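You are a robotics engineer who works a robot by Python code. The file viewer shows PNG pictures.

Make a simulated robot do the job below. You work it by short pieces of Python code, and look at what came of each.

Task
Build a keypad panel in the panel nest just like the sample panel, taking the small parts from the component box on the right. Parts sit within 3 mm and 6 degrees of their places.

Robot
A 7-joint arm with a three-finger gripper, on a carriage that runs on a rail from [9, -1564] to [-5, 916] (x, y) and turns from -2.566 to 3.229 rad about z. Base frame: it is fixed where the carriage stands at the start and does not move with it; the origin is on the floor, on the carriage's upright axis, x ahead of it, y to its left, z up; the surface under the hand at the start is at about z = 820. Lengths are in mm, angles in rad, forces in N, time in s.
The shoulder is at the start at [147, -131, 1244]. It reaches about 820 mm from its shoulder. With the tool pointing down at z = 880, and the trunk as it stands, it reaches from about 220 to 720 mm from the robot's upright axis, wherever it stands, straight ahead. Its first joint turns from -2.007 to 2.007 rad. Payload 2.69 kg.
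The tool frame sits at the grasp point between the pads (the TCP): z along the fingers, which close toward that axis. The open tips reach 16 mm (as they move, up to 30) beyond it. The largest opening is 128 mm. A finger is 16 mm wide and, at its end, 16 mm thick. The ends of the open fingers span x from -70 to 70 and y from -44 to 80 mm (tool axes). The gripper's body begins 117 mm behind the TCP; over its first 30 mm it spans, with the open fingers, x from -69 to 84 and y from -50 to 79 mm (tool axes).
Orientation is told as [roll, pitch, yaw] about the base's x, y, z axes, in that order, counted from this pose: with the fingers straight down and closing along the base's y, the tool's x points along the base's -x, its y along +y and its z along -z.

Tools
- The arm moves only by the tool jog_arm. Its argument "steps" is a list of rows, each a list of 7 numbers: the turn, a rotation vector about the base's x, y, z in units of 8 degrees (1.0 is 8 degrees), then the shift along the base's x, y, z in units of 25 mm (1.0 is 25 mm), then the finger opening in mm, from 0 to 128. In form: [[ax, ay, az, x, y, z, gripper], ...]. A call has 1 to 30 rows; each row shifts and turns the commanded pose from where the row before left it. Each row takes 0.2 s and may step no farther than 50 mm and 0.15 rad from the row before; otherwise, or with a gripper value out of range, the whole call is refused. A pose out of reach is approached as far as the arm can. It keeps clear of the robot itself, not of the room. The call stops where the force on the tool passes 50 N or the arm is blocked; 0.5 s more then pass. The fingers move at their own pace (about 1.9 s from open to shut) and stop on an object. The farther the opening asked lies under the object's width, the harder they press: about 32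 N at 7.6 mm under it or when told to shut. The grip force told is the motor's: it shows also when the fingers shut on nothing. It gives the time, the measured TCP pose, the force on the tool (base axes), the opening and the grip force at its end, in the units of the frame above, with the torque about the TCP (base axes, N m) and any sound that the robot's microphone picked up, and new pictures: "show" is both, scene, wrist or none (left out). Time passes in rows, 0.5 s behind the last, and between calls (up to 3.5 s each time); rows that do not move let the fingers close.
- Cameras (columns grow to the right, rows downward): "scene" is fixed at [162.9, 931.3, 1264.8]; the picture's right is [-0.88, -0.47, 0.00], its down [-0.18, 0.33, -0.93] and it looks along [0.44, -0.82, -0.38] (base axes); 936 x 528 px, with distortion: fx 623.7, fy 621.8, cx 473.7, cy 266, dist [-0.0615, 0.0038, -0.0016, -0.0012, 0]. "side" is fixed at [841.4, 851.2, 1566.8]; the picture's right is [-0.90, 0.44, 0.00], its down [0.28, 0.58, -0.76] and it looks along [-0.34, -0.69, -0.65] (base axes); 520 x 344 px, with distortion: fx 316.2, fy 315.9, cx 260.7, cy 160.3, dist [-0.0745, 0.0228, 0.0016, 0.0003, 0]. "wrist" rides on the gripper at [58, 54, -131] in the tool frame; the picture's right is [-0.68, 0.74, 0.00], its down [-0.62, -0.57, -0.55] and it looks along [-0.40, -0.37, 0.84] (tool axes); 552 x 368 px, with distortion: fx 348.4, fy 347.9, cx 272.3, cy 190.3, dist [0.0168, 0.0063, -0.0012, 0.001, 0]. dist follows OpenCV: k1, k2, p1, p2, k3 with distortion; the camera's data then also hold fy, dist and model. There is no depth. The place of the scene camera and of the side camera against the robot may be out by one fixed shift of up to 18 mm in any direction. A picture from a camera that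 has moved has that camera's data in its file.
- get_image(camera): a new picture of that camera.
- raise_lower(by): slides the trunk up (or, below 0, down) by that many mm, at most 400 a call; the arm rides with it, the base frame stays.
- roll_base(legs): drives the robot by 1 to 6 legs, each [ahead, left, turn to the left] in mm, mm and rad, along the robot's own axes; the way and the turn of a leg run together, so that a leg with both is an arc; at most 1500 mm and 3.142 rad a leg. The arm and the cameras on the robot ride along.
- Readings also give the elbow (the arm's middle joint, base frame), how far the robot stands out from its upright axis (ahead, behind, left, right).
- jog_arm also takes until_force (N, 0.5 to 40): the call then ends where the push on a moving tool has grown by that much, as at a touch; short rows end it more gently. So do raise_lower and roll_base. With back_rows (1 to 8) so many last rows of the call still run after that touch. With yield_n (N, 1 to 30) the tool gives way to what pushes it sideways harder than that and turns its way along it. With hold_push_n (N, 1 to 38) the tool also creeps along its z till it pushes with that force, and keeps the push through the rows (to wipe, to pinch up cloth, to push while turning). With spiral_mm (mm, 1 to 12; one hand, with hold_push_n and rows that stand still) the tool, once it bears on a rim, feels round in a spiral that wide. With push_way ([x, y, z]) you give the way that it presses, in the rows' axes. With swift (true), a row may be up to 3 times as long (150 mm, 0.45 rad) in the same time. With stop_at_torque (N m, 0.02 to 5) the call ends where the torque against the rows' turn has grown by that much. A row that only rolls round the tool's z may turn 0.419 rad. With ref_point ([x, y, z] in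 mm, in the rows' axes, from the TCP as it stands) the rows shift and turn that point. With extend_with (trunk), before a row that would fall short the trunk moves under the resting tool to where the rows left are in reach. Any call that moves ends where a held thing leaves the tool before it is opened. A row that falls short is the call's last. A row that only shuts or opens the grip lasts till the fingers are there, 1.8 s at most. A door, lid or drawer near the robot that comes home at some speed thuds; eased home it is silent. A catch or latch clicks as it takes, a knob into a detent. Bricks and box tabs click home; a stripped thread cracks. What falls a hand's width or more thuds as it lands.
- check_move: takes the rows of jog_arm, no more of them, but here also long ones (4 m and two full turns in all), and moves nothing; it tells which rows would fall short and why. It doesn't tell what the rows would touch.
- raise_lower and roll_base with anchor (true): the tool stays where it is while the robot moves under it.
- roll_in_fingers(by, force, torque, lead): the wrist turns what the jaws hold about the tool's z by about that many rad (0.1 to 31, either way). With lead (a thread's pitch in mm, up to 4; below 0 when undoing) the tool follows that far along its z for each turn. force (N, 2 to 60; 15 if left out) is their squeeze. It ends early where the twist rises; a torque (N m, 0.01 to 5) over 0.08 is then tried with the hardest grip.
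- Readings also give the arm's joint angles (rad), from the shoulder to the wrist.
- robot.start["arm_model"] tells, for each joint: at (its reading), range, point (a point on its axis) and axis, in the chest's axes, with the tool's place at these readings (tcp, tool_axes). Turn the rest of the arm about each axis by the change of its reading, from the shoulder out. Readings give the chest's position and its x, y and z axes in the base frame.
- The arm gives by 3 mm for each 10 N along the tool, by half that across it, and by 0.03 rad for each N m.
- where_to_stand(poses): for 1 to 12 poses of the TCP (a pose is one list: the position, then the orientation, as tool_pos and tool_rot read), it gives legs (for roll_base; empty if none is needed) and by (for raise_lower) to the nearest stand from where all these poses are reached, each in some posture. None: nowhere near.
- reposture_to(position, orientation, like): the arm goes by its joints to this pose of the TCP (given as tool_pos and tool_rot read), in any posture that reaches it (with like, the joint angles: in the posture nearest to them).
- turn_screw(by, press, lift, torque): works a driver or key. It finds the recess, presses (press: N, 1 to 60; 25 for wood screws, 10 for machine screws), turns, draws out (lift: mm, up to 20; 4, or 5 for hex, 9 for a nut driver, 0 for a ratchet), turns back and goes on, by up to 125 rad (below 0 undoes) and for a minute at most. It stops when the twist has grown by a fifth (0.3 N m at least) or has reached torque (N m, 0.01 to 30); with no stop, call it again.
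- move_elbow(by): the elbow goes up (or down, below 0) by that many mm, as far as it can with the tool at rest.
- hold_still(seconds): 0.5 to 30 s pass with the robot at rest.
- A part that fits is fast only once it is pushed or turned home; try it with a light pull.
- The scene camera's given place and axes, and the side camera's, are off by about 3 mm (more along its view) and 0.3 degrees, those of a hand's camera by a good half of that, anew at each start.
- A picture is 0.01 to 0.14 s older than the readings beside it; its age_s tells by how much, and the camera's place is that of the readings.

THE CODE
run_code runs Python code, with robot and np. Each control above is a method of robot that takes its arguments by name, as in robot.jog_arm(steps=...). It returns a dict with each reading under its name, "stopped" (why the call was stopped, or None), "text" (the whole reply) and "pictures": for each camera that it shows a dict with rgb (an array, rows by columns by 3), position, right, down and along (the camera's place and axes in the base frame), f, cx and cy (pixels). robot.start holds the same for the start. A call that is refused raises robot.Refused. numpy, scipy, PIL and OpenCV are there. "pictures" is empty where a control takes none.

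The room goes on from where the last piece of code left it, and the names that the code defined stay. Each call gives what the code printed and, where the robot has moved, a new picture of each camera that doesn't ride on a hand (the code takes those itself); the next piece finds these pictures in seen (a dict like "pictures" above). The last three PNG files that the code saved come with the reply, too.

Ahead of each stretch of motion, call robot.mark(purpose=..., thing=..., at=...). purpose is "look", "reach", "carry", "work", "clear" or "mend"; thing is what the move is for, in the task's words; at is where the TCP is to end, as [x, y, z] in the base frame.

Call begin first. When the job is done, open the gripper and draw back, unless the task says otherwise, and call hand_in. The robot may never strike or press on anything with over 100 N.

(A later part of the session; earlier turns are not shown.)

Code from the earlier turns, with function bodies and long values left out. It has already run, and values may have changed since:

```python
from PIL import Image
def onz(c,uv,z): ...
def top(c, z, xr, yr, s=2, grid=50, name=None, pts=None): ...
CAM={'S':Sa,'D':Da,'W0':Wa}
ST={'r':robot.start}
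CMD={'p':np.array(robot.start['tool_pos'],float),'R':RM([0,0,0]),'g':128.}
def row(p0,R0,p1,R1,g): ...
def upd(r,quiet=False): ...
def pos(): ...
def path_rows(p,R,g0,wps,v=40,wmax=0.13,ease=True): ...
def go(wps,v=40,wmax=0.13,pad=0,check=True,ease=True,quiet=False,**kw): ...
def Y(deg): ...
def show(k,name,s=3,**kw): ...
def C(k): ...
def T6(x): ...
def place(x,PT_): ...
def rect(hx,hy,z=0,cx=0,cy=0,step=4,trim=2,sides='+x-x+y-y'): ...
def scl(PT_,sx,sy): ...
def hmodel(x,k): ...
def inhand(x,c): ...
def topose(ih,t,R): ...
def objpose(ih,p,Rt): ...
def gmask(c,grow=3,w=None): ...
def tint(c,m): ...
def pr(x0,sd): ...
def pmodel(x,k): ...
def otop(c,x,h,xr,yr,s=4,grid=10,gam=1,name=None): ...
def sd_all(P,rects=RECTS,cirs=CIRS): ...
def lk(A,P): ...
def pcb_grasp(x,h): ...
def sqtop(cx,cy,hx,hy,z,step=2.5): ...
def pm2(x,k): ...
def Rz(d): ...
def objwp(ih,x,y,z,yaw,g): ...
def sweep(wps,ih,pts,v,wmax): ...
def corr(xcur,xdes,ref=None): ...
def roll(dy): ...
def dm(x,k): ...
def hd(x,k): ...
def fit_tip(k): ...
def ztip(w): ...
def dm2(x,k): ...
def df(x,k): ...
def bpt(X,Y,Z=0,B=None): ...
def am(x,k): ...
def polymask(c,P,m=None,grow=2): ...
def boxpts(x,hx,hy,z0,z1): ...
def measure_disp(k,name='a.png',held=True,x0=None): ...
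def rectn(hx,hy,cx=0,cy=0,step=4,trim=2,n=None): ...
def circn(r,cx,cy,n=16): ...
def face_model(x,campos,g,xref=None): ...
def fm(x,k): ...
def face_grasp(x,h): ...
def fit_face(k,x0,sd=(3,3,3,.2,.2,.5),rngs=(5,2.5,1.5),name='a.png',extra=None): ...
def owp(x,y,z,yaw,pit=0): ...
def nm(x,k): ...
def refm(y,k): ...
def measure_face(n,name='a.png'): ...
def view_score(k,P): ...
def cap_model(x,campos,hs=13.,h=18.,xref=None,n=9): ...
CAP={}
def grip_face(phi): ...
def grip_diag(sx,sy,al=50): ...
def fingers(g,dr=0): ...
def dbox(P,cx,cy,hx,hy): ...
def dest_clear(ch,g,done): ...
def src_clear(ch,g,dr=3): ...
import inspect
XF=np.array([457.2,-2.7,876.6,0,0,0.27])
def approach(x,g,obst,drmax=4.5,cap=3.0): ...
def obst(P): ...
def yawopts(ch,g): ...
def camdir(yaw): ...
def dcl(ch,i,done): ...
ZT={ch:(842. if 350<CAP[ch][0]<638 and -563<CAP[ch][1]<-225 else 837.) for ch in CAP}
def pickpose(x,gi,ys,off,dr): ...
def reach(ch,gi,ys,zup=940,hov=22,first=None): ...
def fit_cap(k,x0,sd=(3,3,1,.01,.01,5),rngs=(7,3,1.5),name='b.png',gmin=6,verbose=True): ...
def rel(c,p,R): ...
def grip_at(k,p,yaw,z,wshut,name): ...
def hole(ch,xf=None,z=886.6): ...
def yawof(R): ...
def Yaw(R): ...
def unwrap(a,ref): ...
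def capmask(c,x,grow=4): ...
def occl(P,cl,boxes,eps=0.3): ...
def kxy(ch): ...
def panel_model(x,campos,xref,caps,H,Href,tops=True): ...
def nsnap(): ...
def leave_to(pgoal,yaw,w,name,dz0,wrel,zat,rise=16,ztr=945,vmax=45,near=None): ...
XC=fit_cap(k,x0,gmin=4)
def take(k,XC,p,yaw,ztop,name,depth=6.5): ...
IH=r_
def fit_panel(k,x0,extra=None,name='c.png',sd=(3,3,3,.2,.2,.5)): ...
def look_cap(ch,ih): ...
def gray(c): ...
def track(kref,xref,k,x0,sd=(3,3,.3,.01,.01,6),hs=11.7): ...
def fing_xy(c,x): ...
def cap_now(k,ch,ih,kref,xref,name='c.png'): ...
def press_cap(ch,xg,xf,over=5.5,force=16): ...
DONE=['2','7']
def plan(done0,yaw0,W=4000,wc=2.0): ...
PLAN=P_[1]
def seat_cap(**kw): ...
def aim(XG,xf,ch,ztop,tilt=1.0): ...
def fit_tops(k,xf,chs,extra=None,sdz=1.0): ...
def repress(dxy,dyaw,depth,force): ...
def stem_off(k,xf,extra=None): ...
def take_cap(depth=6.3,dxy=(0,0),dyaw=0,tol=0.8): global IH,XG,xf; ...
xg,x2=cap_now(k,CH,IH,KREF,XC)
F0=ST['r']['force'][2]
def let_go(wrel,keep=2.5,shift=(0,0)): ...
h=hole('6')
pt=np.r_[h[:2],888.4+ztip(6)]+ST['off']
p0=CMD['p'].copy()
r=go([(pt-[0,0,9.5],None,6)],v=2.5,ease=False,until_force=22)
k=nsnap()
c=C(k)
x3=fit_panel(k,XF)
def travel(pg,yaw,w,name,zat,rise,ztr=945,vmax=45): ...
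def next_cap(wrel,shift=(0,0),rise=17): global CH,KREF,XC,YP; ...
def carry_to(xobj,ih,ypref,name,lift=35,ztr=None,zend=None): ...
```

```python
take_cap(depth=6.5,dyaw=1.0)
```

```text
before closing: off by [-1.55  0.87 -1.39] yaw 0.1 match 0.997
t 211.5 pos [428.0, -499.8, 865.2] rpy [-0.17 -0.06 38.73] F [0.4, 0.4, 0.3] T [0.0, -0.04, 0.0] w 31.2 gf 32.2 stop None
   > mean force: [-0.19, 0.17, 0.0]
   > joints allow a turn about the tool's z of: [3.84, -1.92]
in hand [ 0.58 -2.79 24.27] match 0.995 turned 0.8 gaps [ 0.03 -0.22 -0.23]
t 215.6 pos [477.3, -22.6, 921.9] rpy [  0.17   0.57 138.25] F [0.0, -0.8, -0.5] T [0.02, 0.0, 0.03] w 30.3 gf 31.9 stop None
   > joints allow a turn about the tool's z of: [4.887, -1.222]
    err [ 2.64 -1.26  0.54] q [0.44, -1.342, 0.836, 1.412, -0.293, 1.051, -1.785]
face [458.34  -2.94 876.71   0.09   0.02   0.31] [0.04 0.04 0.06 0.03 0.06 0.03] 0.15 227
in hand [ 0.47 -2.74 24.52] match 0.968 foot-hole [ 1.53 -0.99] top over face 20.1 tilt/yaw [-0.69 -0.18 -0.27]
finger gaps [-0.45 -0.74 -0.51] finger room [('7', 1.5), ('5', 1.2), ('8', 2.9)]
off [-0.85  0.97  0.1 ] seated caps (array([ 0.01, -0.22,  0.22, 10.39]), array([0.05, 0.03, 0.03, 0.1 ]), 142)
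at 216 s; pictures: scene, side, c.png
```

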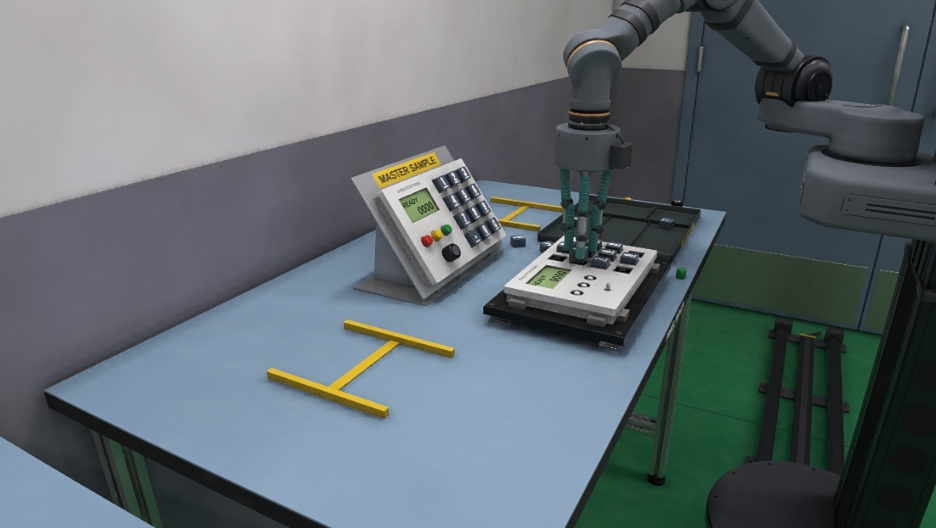

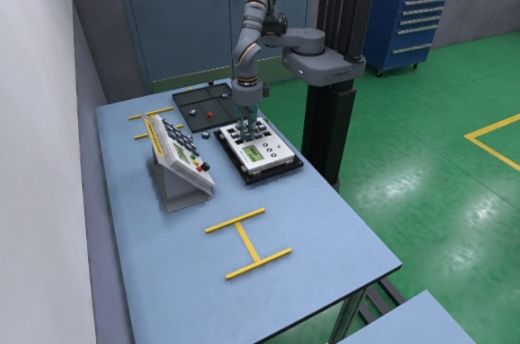

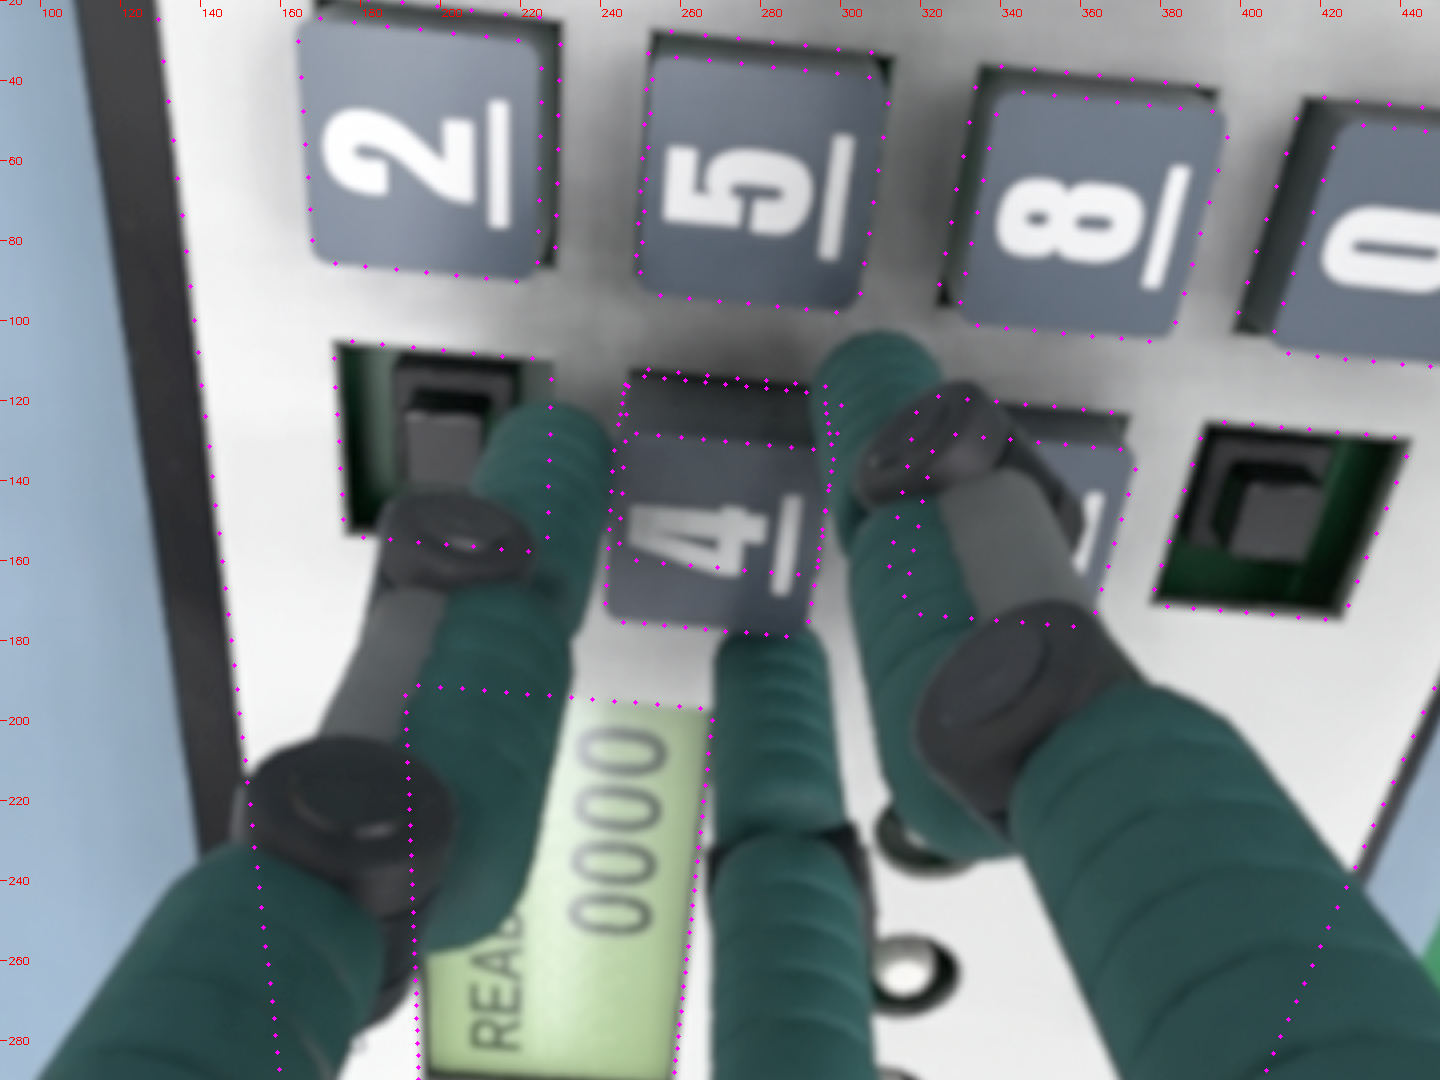

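```python
def press_cap(ch,xg,xf,over=6,force=20,gain=0.85):
    ztop=xg[2]-xf[2]+876.6-0.3
    p1,R1=aim(xg,xf,ch,ztop,tilt=1.0);p1[:2]=CMD['p'][:2]+gain*(p1[:2]-CMD['p'][:2]);pe=p1-[0,0,ztop-886.9+over];print('correction',p1-CMD['p'])
    robot.mark(purpose='work',thing='keycap '+ch,at=(p1-ST['off']-[0,0,ztop-886.9]).tolist())
    rows=[row(CMD['p'],CMD['R'],p1,R1,CMD['g']),[0,0,0,0,0,-1/25,CMD['g']]];D=p1[2]-pe[2]-1;n=int(np.ceil(D/2.6))
    rows+=[[0,0,0,0,0,-D/n/25,CMD['g']]]*n
    r=upd(robot.jog_arm(steps=rows,until_force=force));CMD['p'],CMD['R']=pe,R1
    if r['stopped']: CMD['p']=np.r_[pe[:2],pos()[2]+ST['off'][2]-max(r['force'][2],0)/2.2]
    return r
ST['bias']=(0,-0.4,0.1)
ok=seat_cap();print(ok)
if ok: next_cap(34.3)
```

```text
correction [-1.19  0.07 -0.29]
t 217.4 pos [476.0, -21.8, 912.0] rpy [ -0.29  -0.17 138.71] F [-0.7, -0.9, 9.3] T [-0.15, -0.02, 0.0] w 30.3 gf 31.6 stop None
   > joints allow a turn about the tool's z of: [4.887, -1.222]
   > heard: snap
face [458.49  -3.45 877.17   0.1   -0.06   0.31] [0.04 0.04 0.05 0.03 0.05 0.03] 0.16 237
in hand [ 0.44 -2.74 24.54] match 0.968 foot-hole [-0.09 -0.07] top over face 9.9 tilt/yaw [0.07 0.12 0.2 ]
finger gaps [-0.45 -0.75 -0.49] finger room [('7', 1.5), ('5', 1.2), ('8', 2.9)]
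True
t 218.7 pos [476.1, -21.9, 912.1] rpy [ -0.17  -0.17 138.71] F [0.4, -0.6, 0.3] T [0.0, 0.0, 0.02] w 33.9 gf 0.1 stop None
   > joints allow a turn about the tool's z of: [4.887, -1.222]
t 220.9 pos [595.6, -178.0, 891.5] rpy [ 0.4   0.06 93.51] F [-0.2, -0.5, 0.3] T [0.0, -0.01, -0.01] w 40.5 gf 0.2 stop None
   > joints allow a turn about the tool's z of: [4.363, -1.571]
    err [ 4.46 -0.84  2.2 ] [-0.08  0.4   0.25] q [0.586, -1.061, 0.941, 1.309, -0.279, 1.052, -1.443] chest z 1151.0
cap [ 594.83 -177.75  837.1    -0.      0.    135.08] sd [0.15 0.17 0.6  0.01 0.01 0.41] med 0.18 n 53
moved [ 0.18  0.76  0.1  -0.    0.   -0.52]
at 221 s; pictures: scene, side, c.png, a.png, b.png
```

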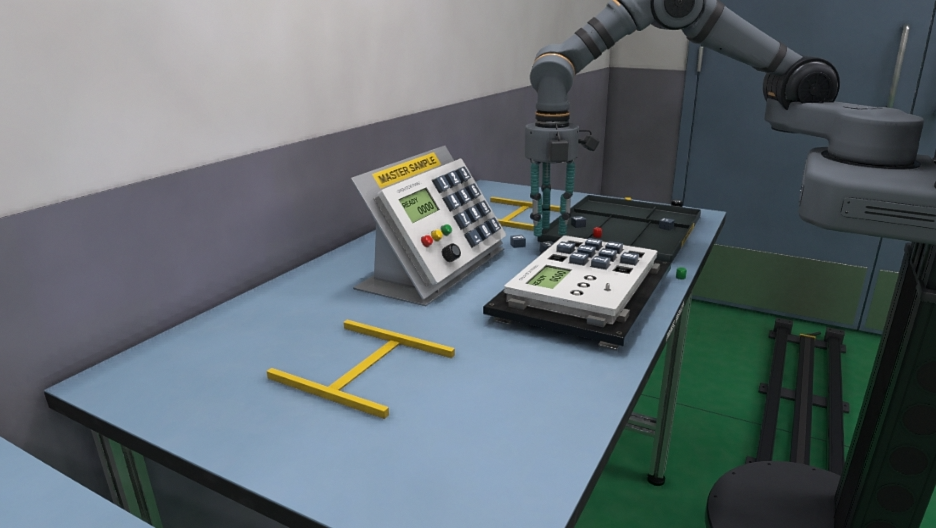

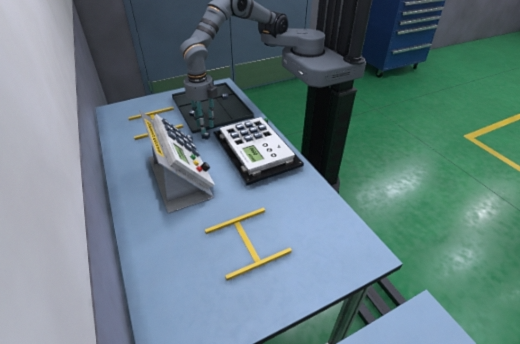

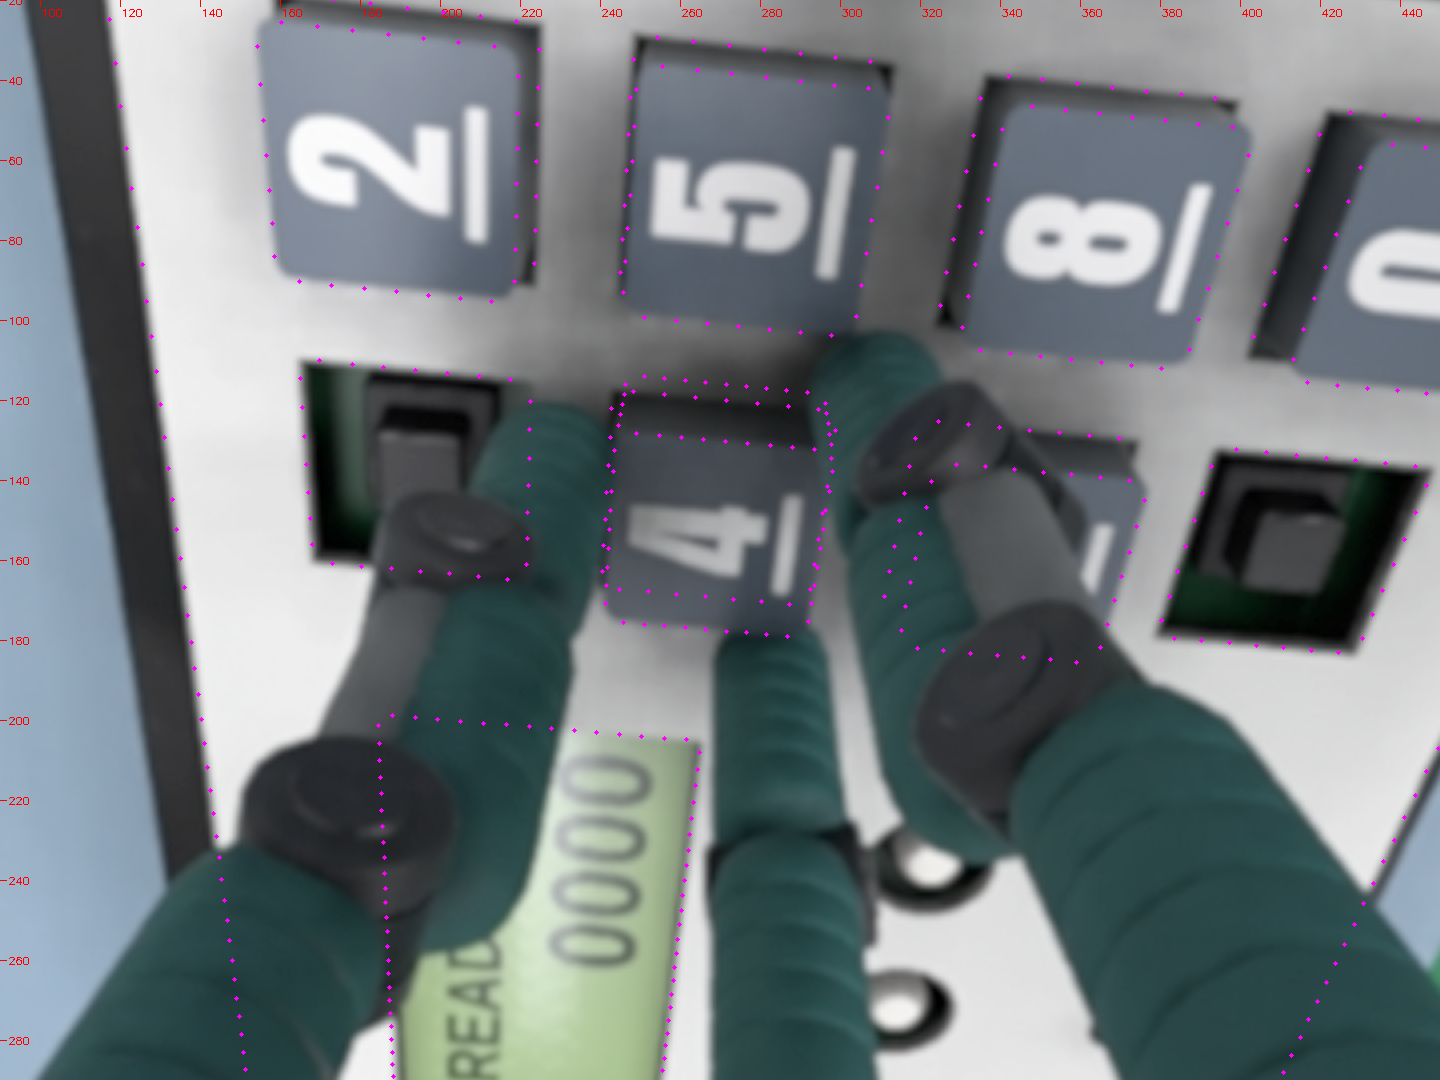

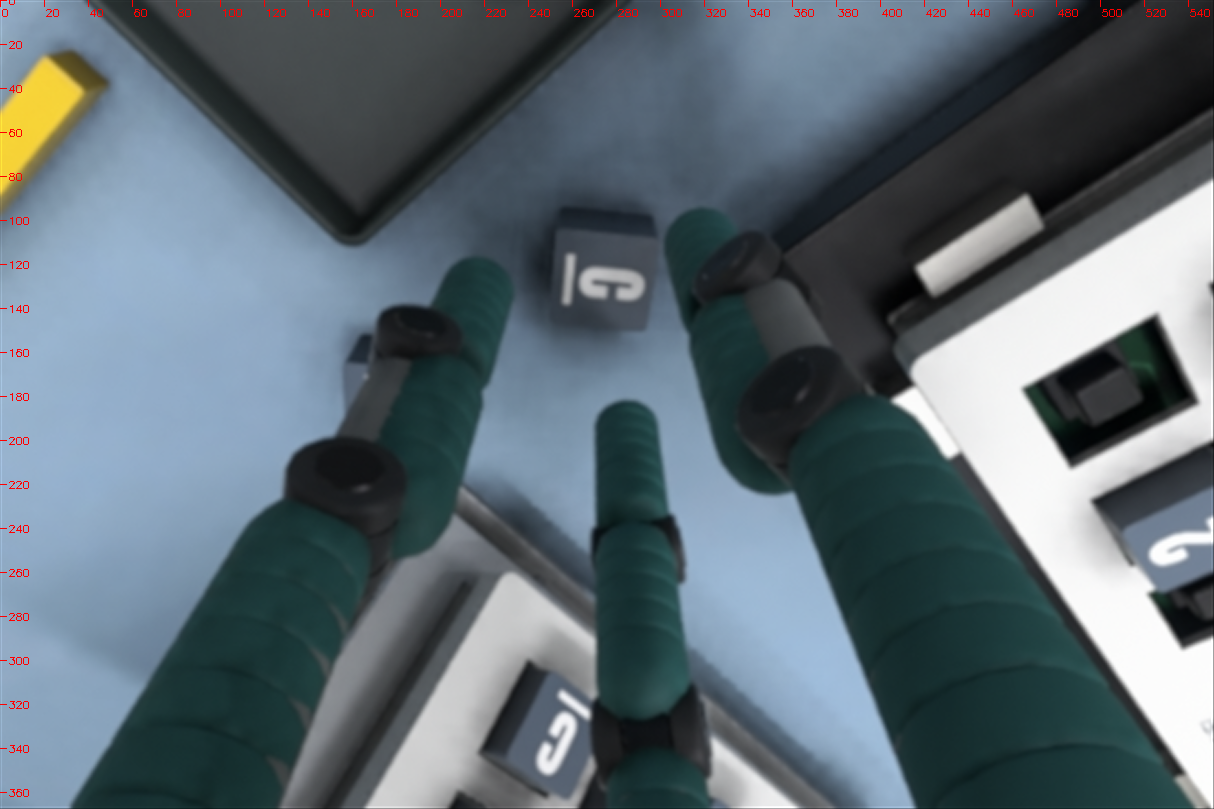

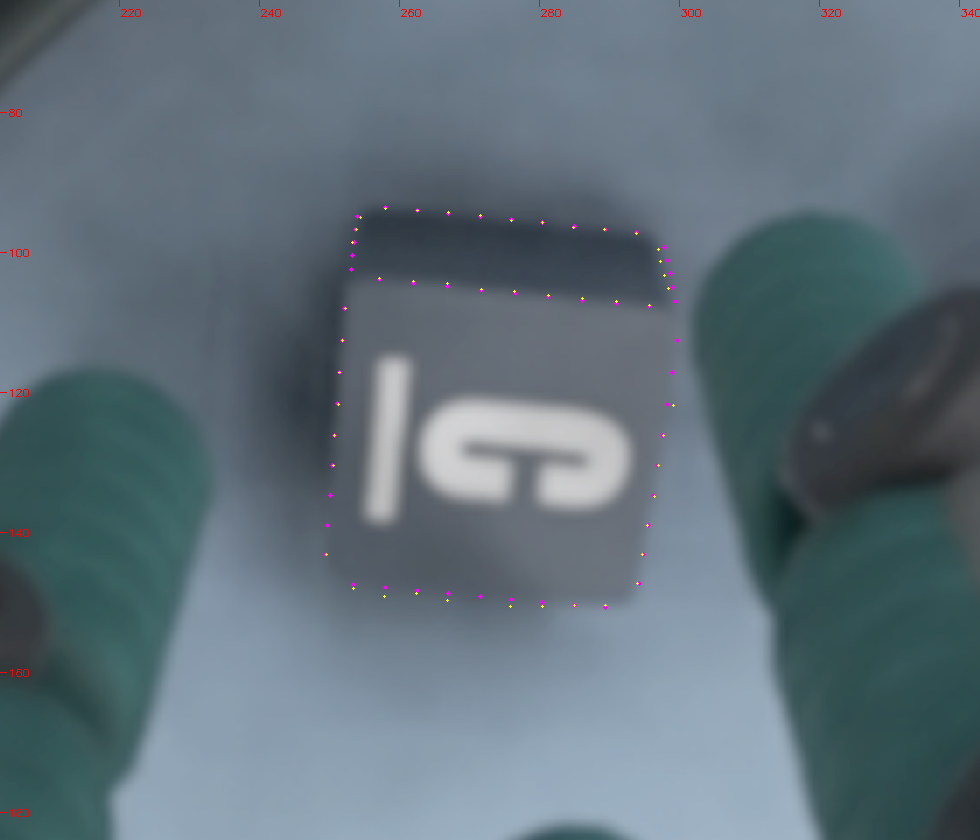

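```python
ST['off']=np.array([0.6,0.9,-0.2])
take_cap(depth=6.5,dyaw=1.0)
```

```text
before closing: off by [3.   0.41 0.56] yaw 0.4 match 0.991
t 224.3 pos [591.0, -177.5, 862.0] rpy [-0.17  0.29 93.51] F [0.4, -0.7, 0.7] T [0.02, -0.01, -0.02] w 30.8 gf 31.5 stop None
   > mean force: [-0.14, -0.07, 0.02]
   > joints allow a turn about the tool's z of: [4.363, -1.571]
in hand [ 0.67 -2.7  24.45] match 0.987 turned 1.4 gaps [-0.28 -0.15 -0.51]
t 229.0 pos [405.5, -98.1, 922.2] rpy [  0.34   0.63 -42.46] F [-0.3, 0.3, -0.3] T [0.0, 0.0, 0.03] w 30.8 gf 31.1 stop None
   > joints allow a turn about the tool's z of: [1.745, -4.363]
    err [1.79 0.33 0.36] q [0.874, -1.791, 0.717, 1.676, -0.213, 0.864, 1.421]
face [458.77  -1.52 877.32   0.24  -0.05   0.3 ] [0.06 0.04 0.23 0.14 0.08 0.04] 0.16 160
in hand [ 0.6  -2.58 24.41] match 0.987 foot-hole [ 0.35 -0.3 ] top over face 21.2 tilt/yaw [ 0.42 -0.04  0.26]
finger gaps [-0.4  -0.1  -0.39] finger room [('8', 2.8), ('0', 1.9), ('9', 0.8)]
off [ 0.4   1.25 -0.38] seated caps (array([ 0.49, -0.56,  0.08, 10.58]), array([0.07, 0.04, 0.04, 0.12]), 171)
at 229 s; pictures: scene, side, c.png
```

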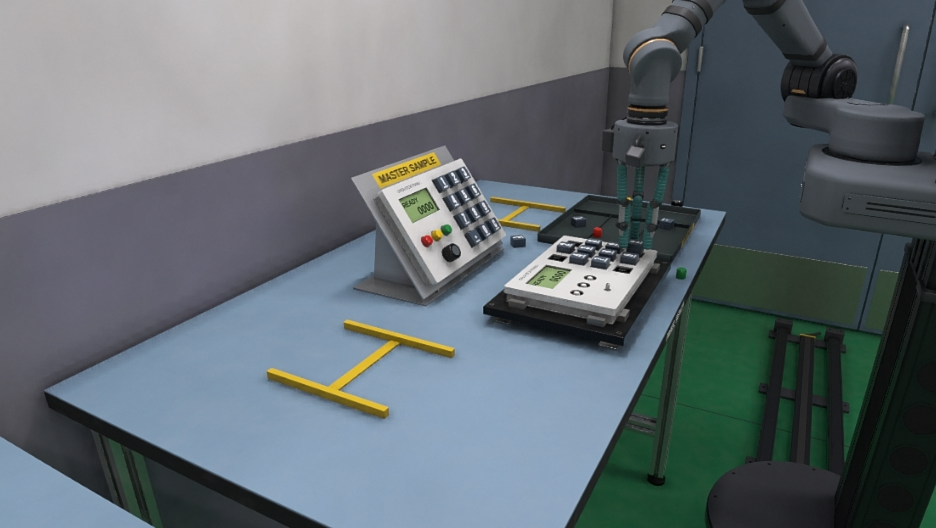

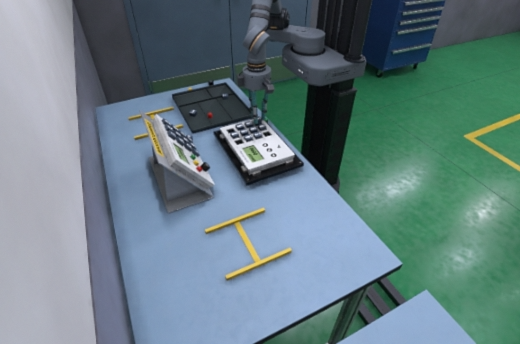

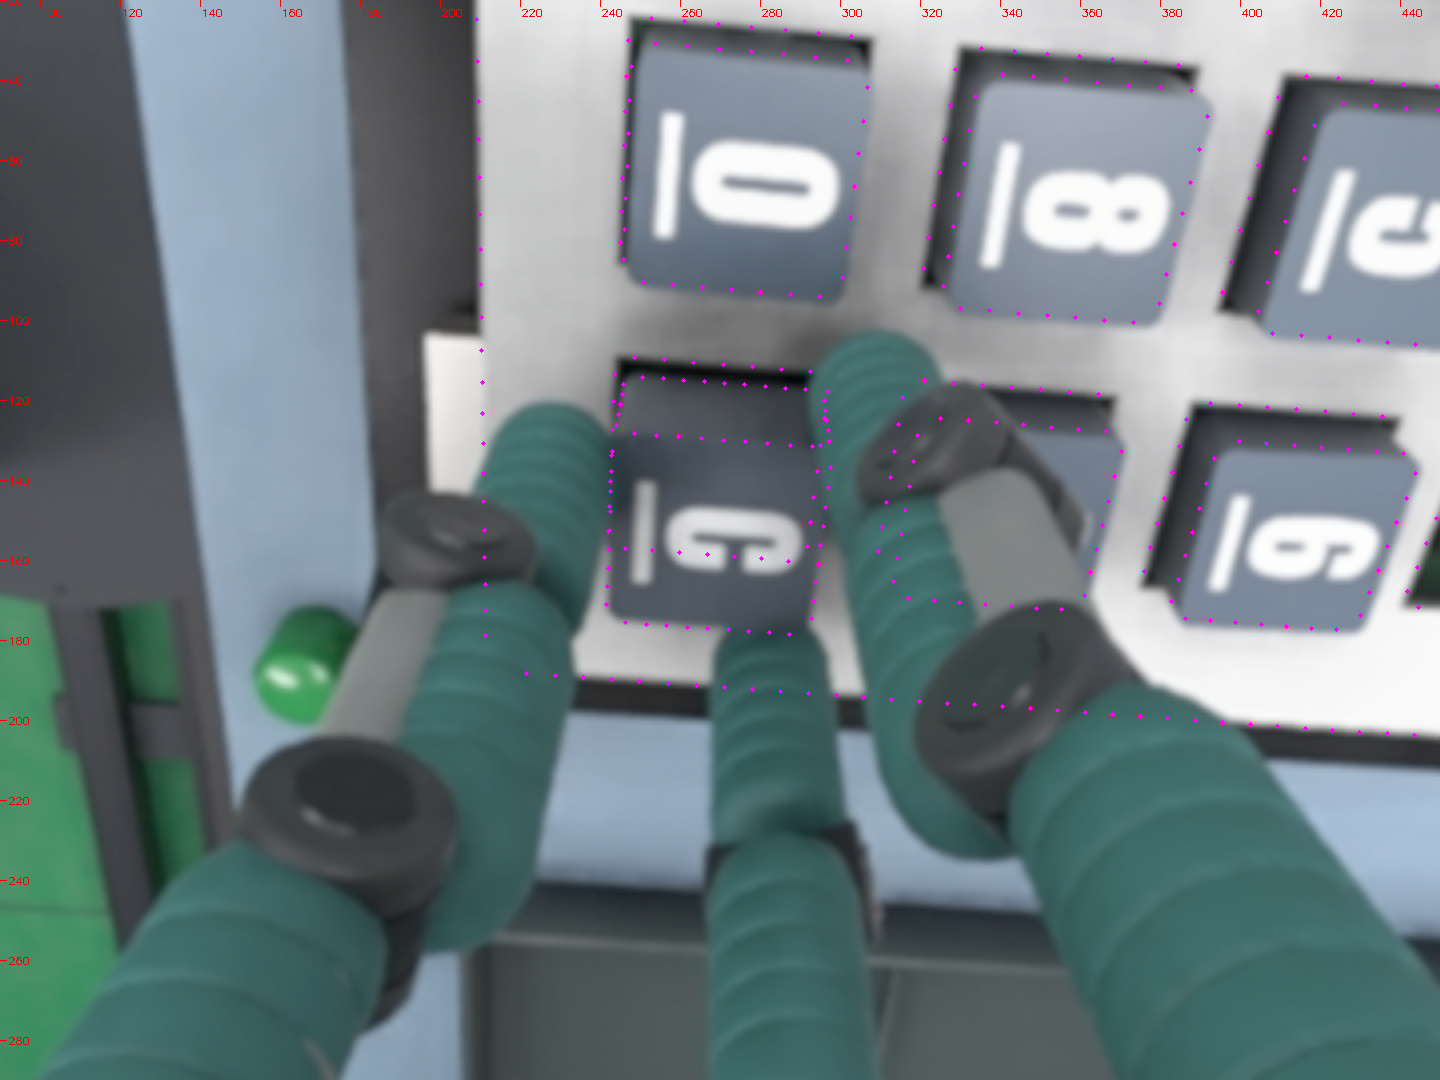

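```python
ST['bias']=(0.3,-0.55,0.3)
ok=seat_cap();print(ok)
if ok: next_cap(34.6)
```

```text
correction [-0.    0.11 -0.31]
t 231.0 pos [405.0, -99.9, 911.2] rpy [ -0.06   0.34 -42.57] F [-1.7, -1.9, 14.4] T [-0.09, 0.27, 0.03] w 30.8 gf 31.4 stop None
   > joints allow a turn about the tool's z of: [1.571, -4.363]
   > heard: snap
face [458.91  -2.93 876.77   0.16  -0.18   0.22] [0.06 0.04 0.2  0.12 0.08 0.04] 0.13 140
in hand [ 0.61 -2.58 24.42] match 0.985 foot-hole [ 0.58 -0.57] top over face 10.3 tilt/yaw [0.02 0.18 0.35]
finger gaps [-0.4  -0.07 -0.41] finger room [('8', 2.9), ('0', 1.9), ('9', 0.8)]
True
t 232.2 pos [407.0, -99.7, 912.2] rpy [  0.     0.17 -42.4 ] F [-0.2, 0.4, -0.8] T [0.01, -0.01, 0.02] w 34.7 gf 0.3 stop None
   > joints allow a turn about the tool's z of: [1.571, -4.363]
t 234.8 pos [415.3, -431.3, 893.7] rpy [  0.34   0.23 -88.41] F [-0.8, 0.1, -0.3] T [0.04, 0.01, -0.01] w 40.6 gf 0.0 stop None
   > joints allow a turn about the tool's z of: [1.571, -4.363]
    err [ 3.06  0.69 -0.12] [ 0.24 -0.34  0.17] q [1.468, -1.532, 0.625, 2.032, -0.129, 0.555, 1.456] chest z 1150.7
cap [ 414.72 -435.04  842.24    0.     -0.    169.6 ] sd [0.14 0.16 0.48 0.01 0.01 0.37] med 0.11 n 53
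moved [ 1.05  0.19  0.24  0.   -0.    0.52]
at 235 s; pictures: scene, side, c.png, a.png, b.png
```

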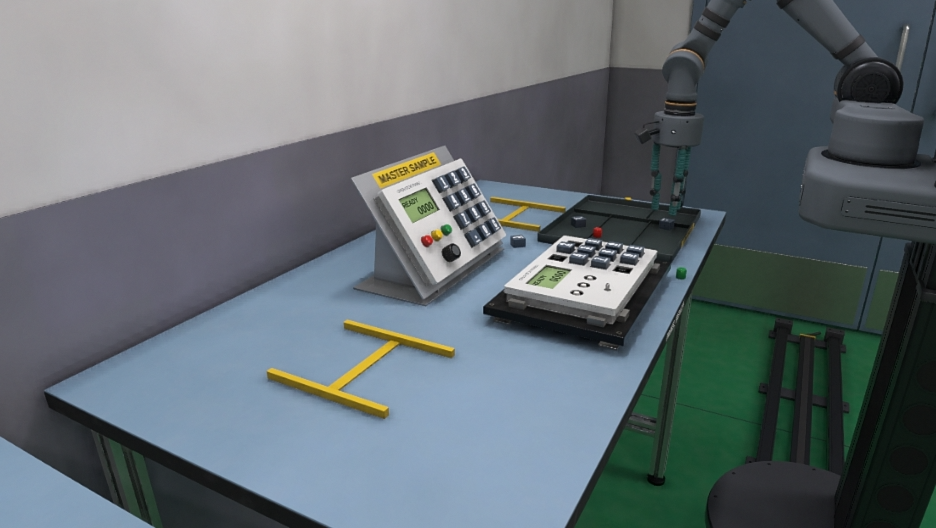

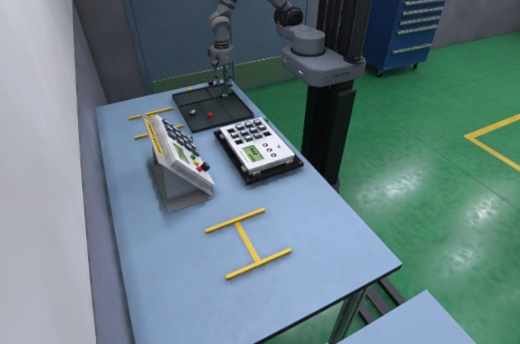

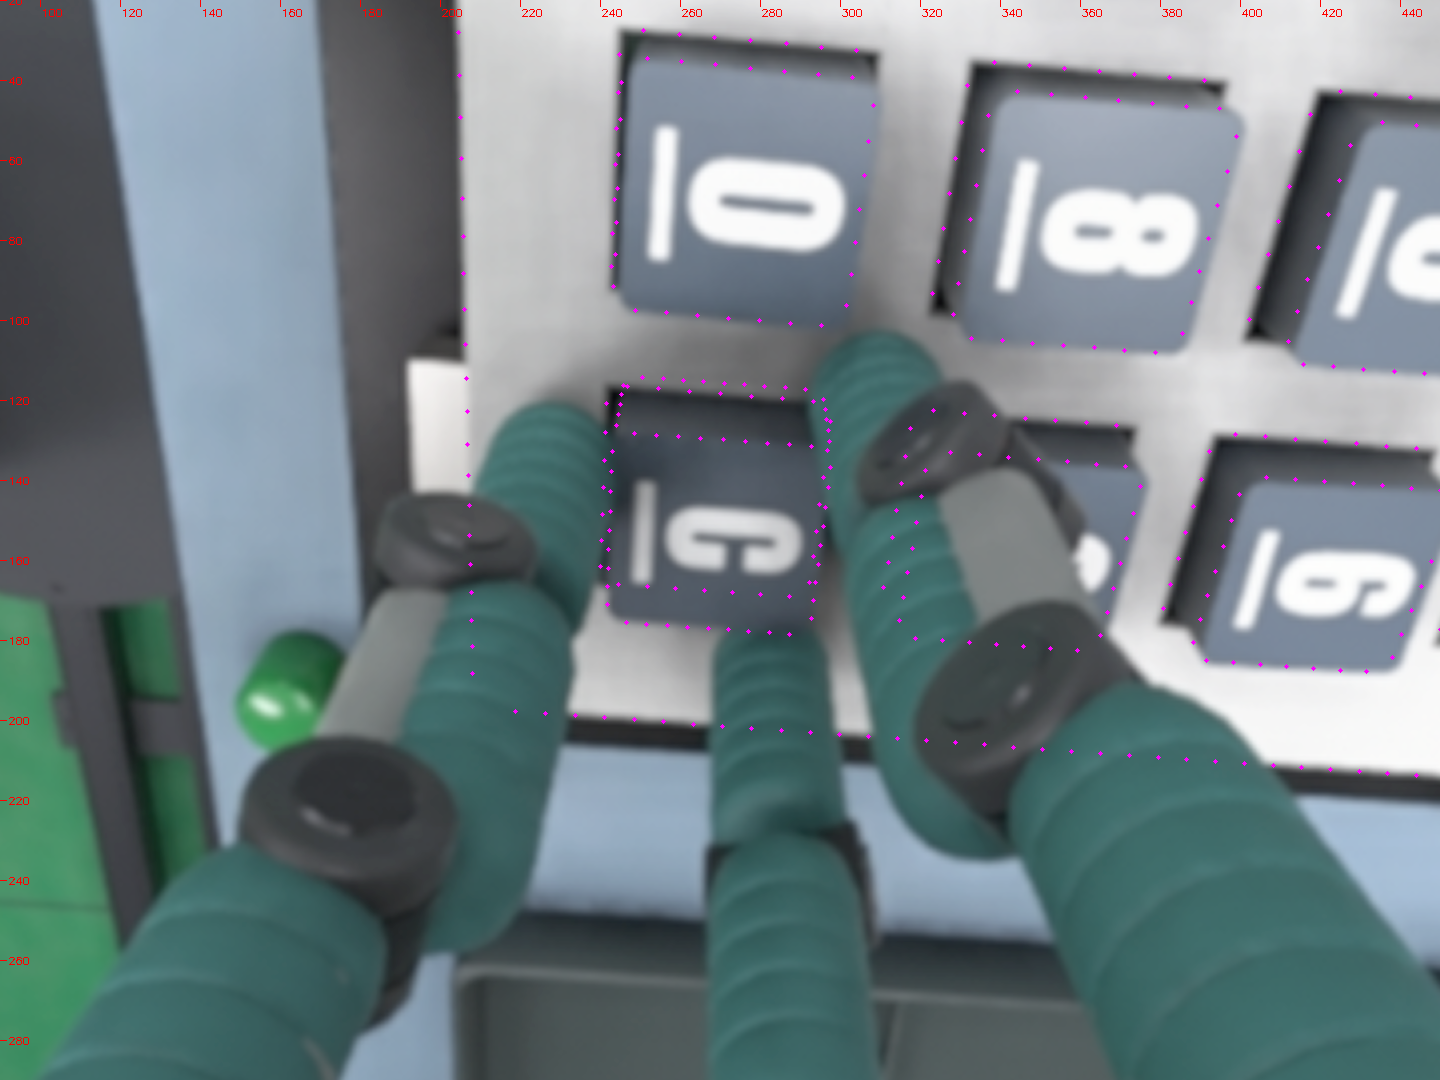

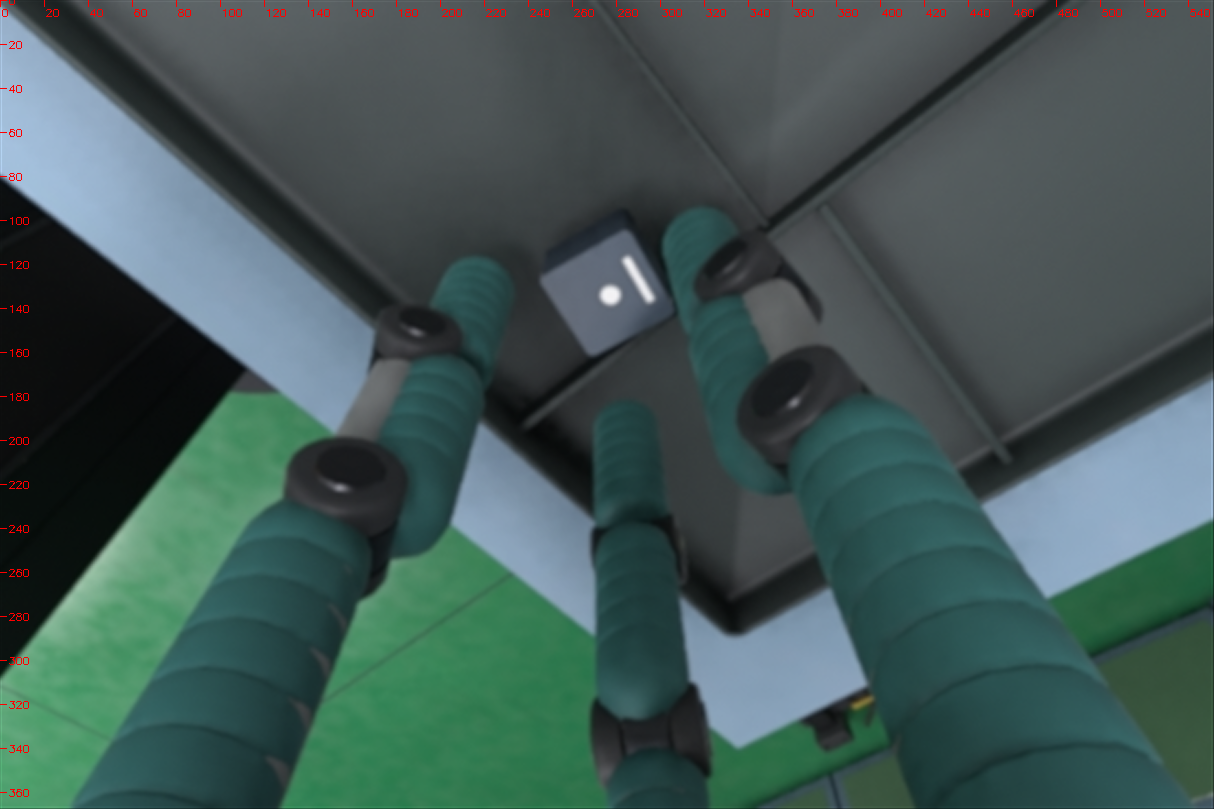

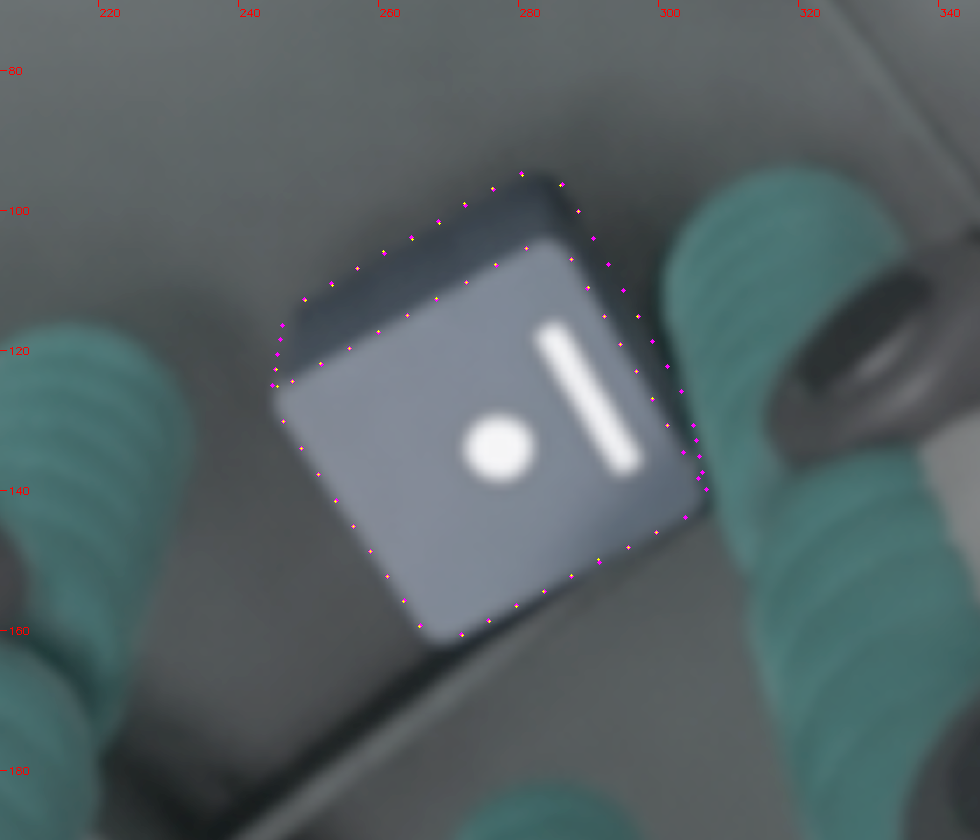

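```python
ks=[k_ for k_ in CAM if k_[0]=='W' and k_[1:].isdigit() and int(k_[1:])>=50]
k4=[k_ for k_ in ks if abs(CAM[k_]['tp'][0]-428)<3 and abs(CAM[k_]['tp'][2]-893.5)<2][0];print(k4,KREF,C(k4)['position'],C(KREF)['position'])
for z in(828,830,832,834):
    print(z,onz(C(k4),np.array([[355.5,40.]]),z),onz(C(KREF),np.array([[250,184.3]]),z))
ims=[top(C(kk),831,(360,440),(-490,-440),s=8,grid=5) for kk in(k4,KREF)]
Image.fromarray((255*(np.hstack(ims)/255.)**.6).astype(np.uint8)).save('a.png')
```

```text
W79 W89 [ 350.8  -493.61 1022.66] [ 464.55 -373.45 1022.31]
828 [ 386.74 -452.75  828.  ] [ 374.72 -455.53  828.  ]
830 [ 386.37 -453.17  830.  ] [ 375.65 -454.68  830.  ]
832 [ 386.   -453.59  832.  ] [ 376.57 -453.84  832.  ]
834 [ 385.63 -454.01  834.  ] [ 377.5  -452.99  834.  ]
at 235 s; pictures: a.png
```

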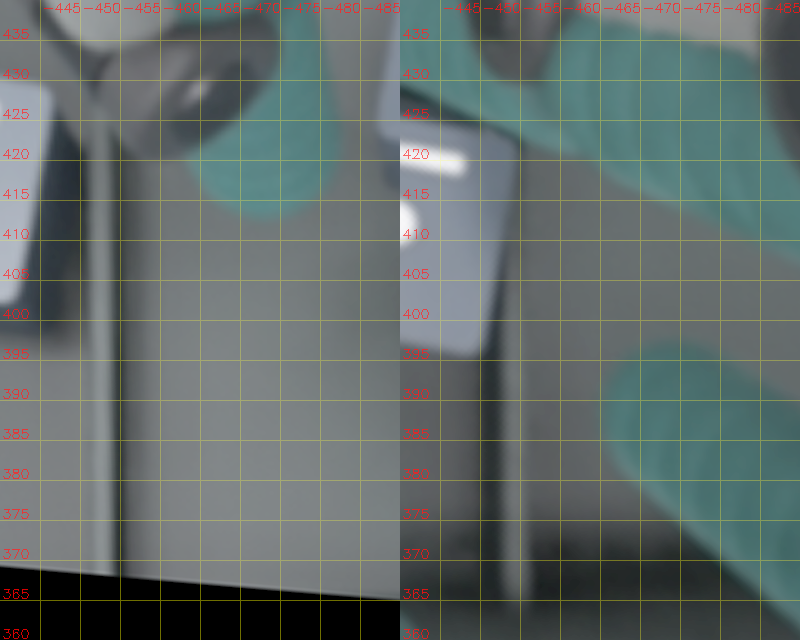

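```python
ST['off']=np.array([0.4,1.1,-0.3])
take_cap(depth=6.2,dyaw=-1.0)
```

```text
before closing: off by [ 1.18  1.59 -1.46] yaw 0.0 match 0.997
t 237.8 pos [411.7, -433.4, 866.3] rpy [ -0.06   0.17 -88.92] F [0.7, -0.4, 0.3] T [0.01, 0.02, 0.0] w 31.0 gf 32.0 stop None
   > mean force: [-0.03, -0.11, -0.34]
   > joints allow a turn about the tool's z of: [1.571, -4.538]
in hand [-2.1   1.36 25.67] match 0.946 turned -3.2 gaps [-0.12 -0.03 -0.38]
t 244.0 pos [403.7, -20.6, 924.1] rpy [  0.23   0.   105.2 ] F [0.0, -0.1, -0.2] T [0.01, -0.01, 0.0] w 31.0 gf 31.8 stop None
   > joints allow a turn about the tool's z of: [4.189, -1.92]
    err [1.2  0.79 1.12] q [0.489, -1.532, 0.733, 1.627, -0.237, 0.916, -1.035]
face [457.89  -3.25 877.07   0.05  -0.01   0.35] [0.05 0.04 0.09 0.04 0.06 0.03] 0.15 256
in hand [-2.13  1.09 26.15] match 0.926 foot-hole [0.1  1.61] top over face 21.6 tilt/yaw [ 0.03  0.34 -1.55]
finger gaps [-0.1   0.1  -0.48] finger room [('7', 0.0), ('8', 3.0), ('0', 2.7)]
off [ 0.27 -0.79 -1.34] seated caps (array([ 0.89, -0.51, -0.04, 10.33]), array([0.06, 0.03, 0.03, 0.08]), 215)
at 244 s; pictures: scene, side, c.png
```

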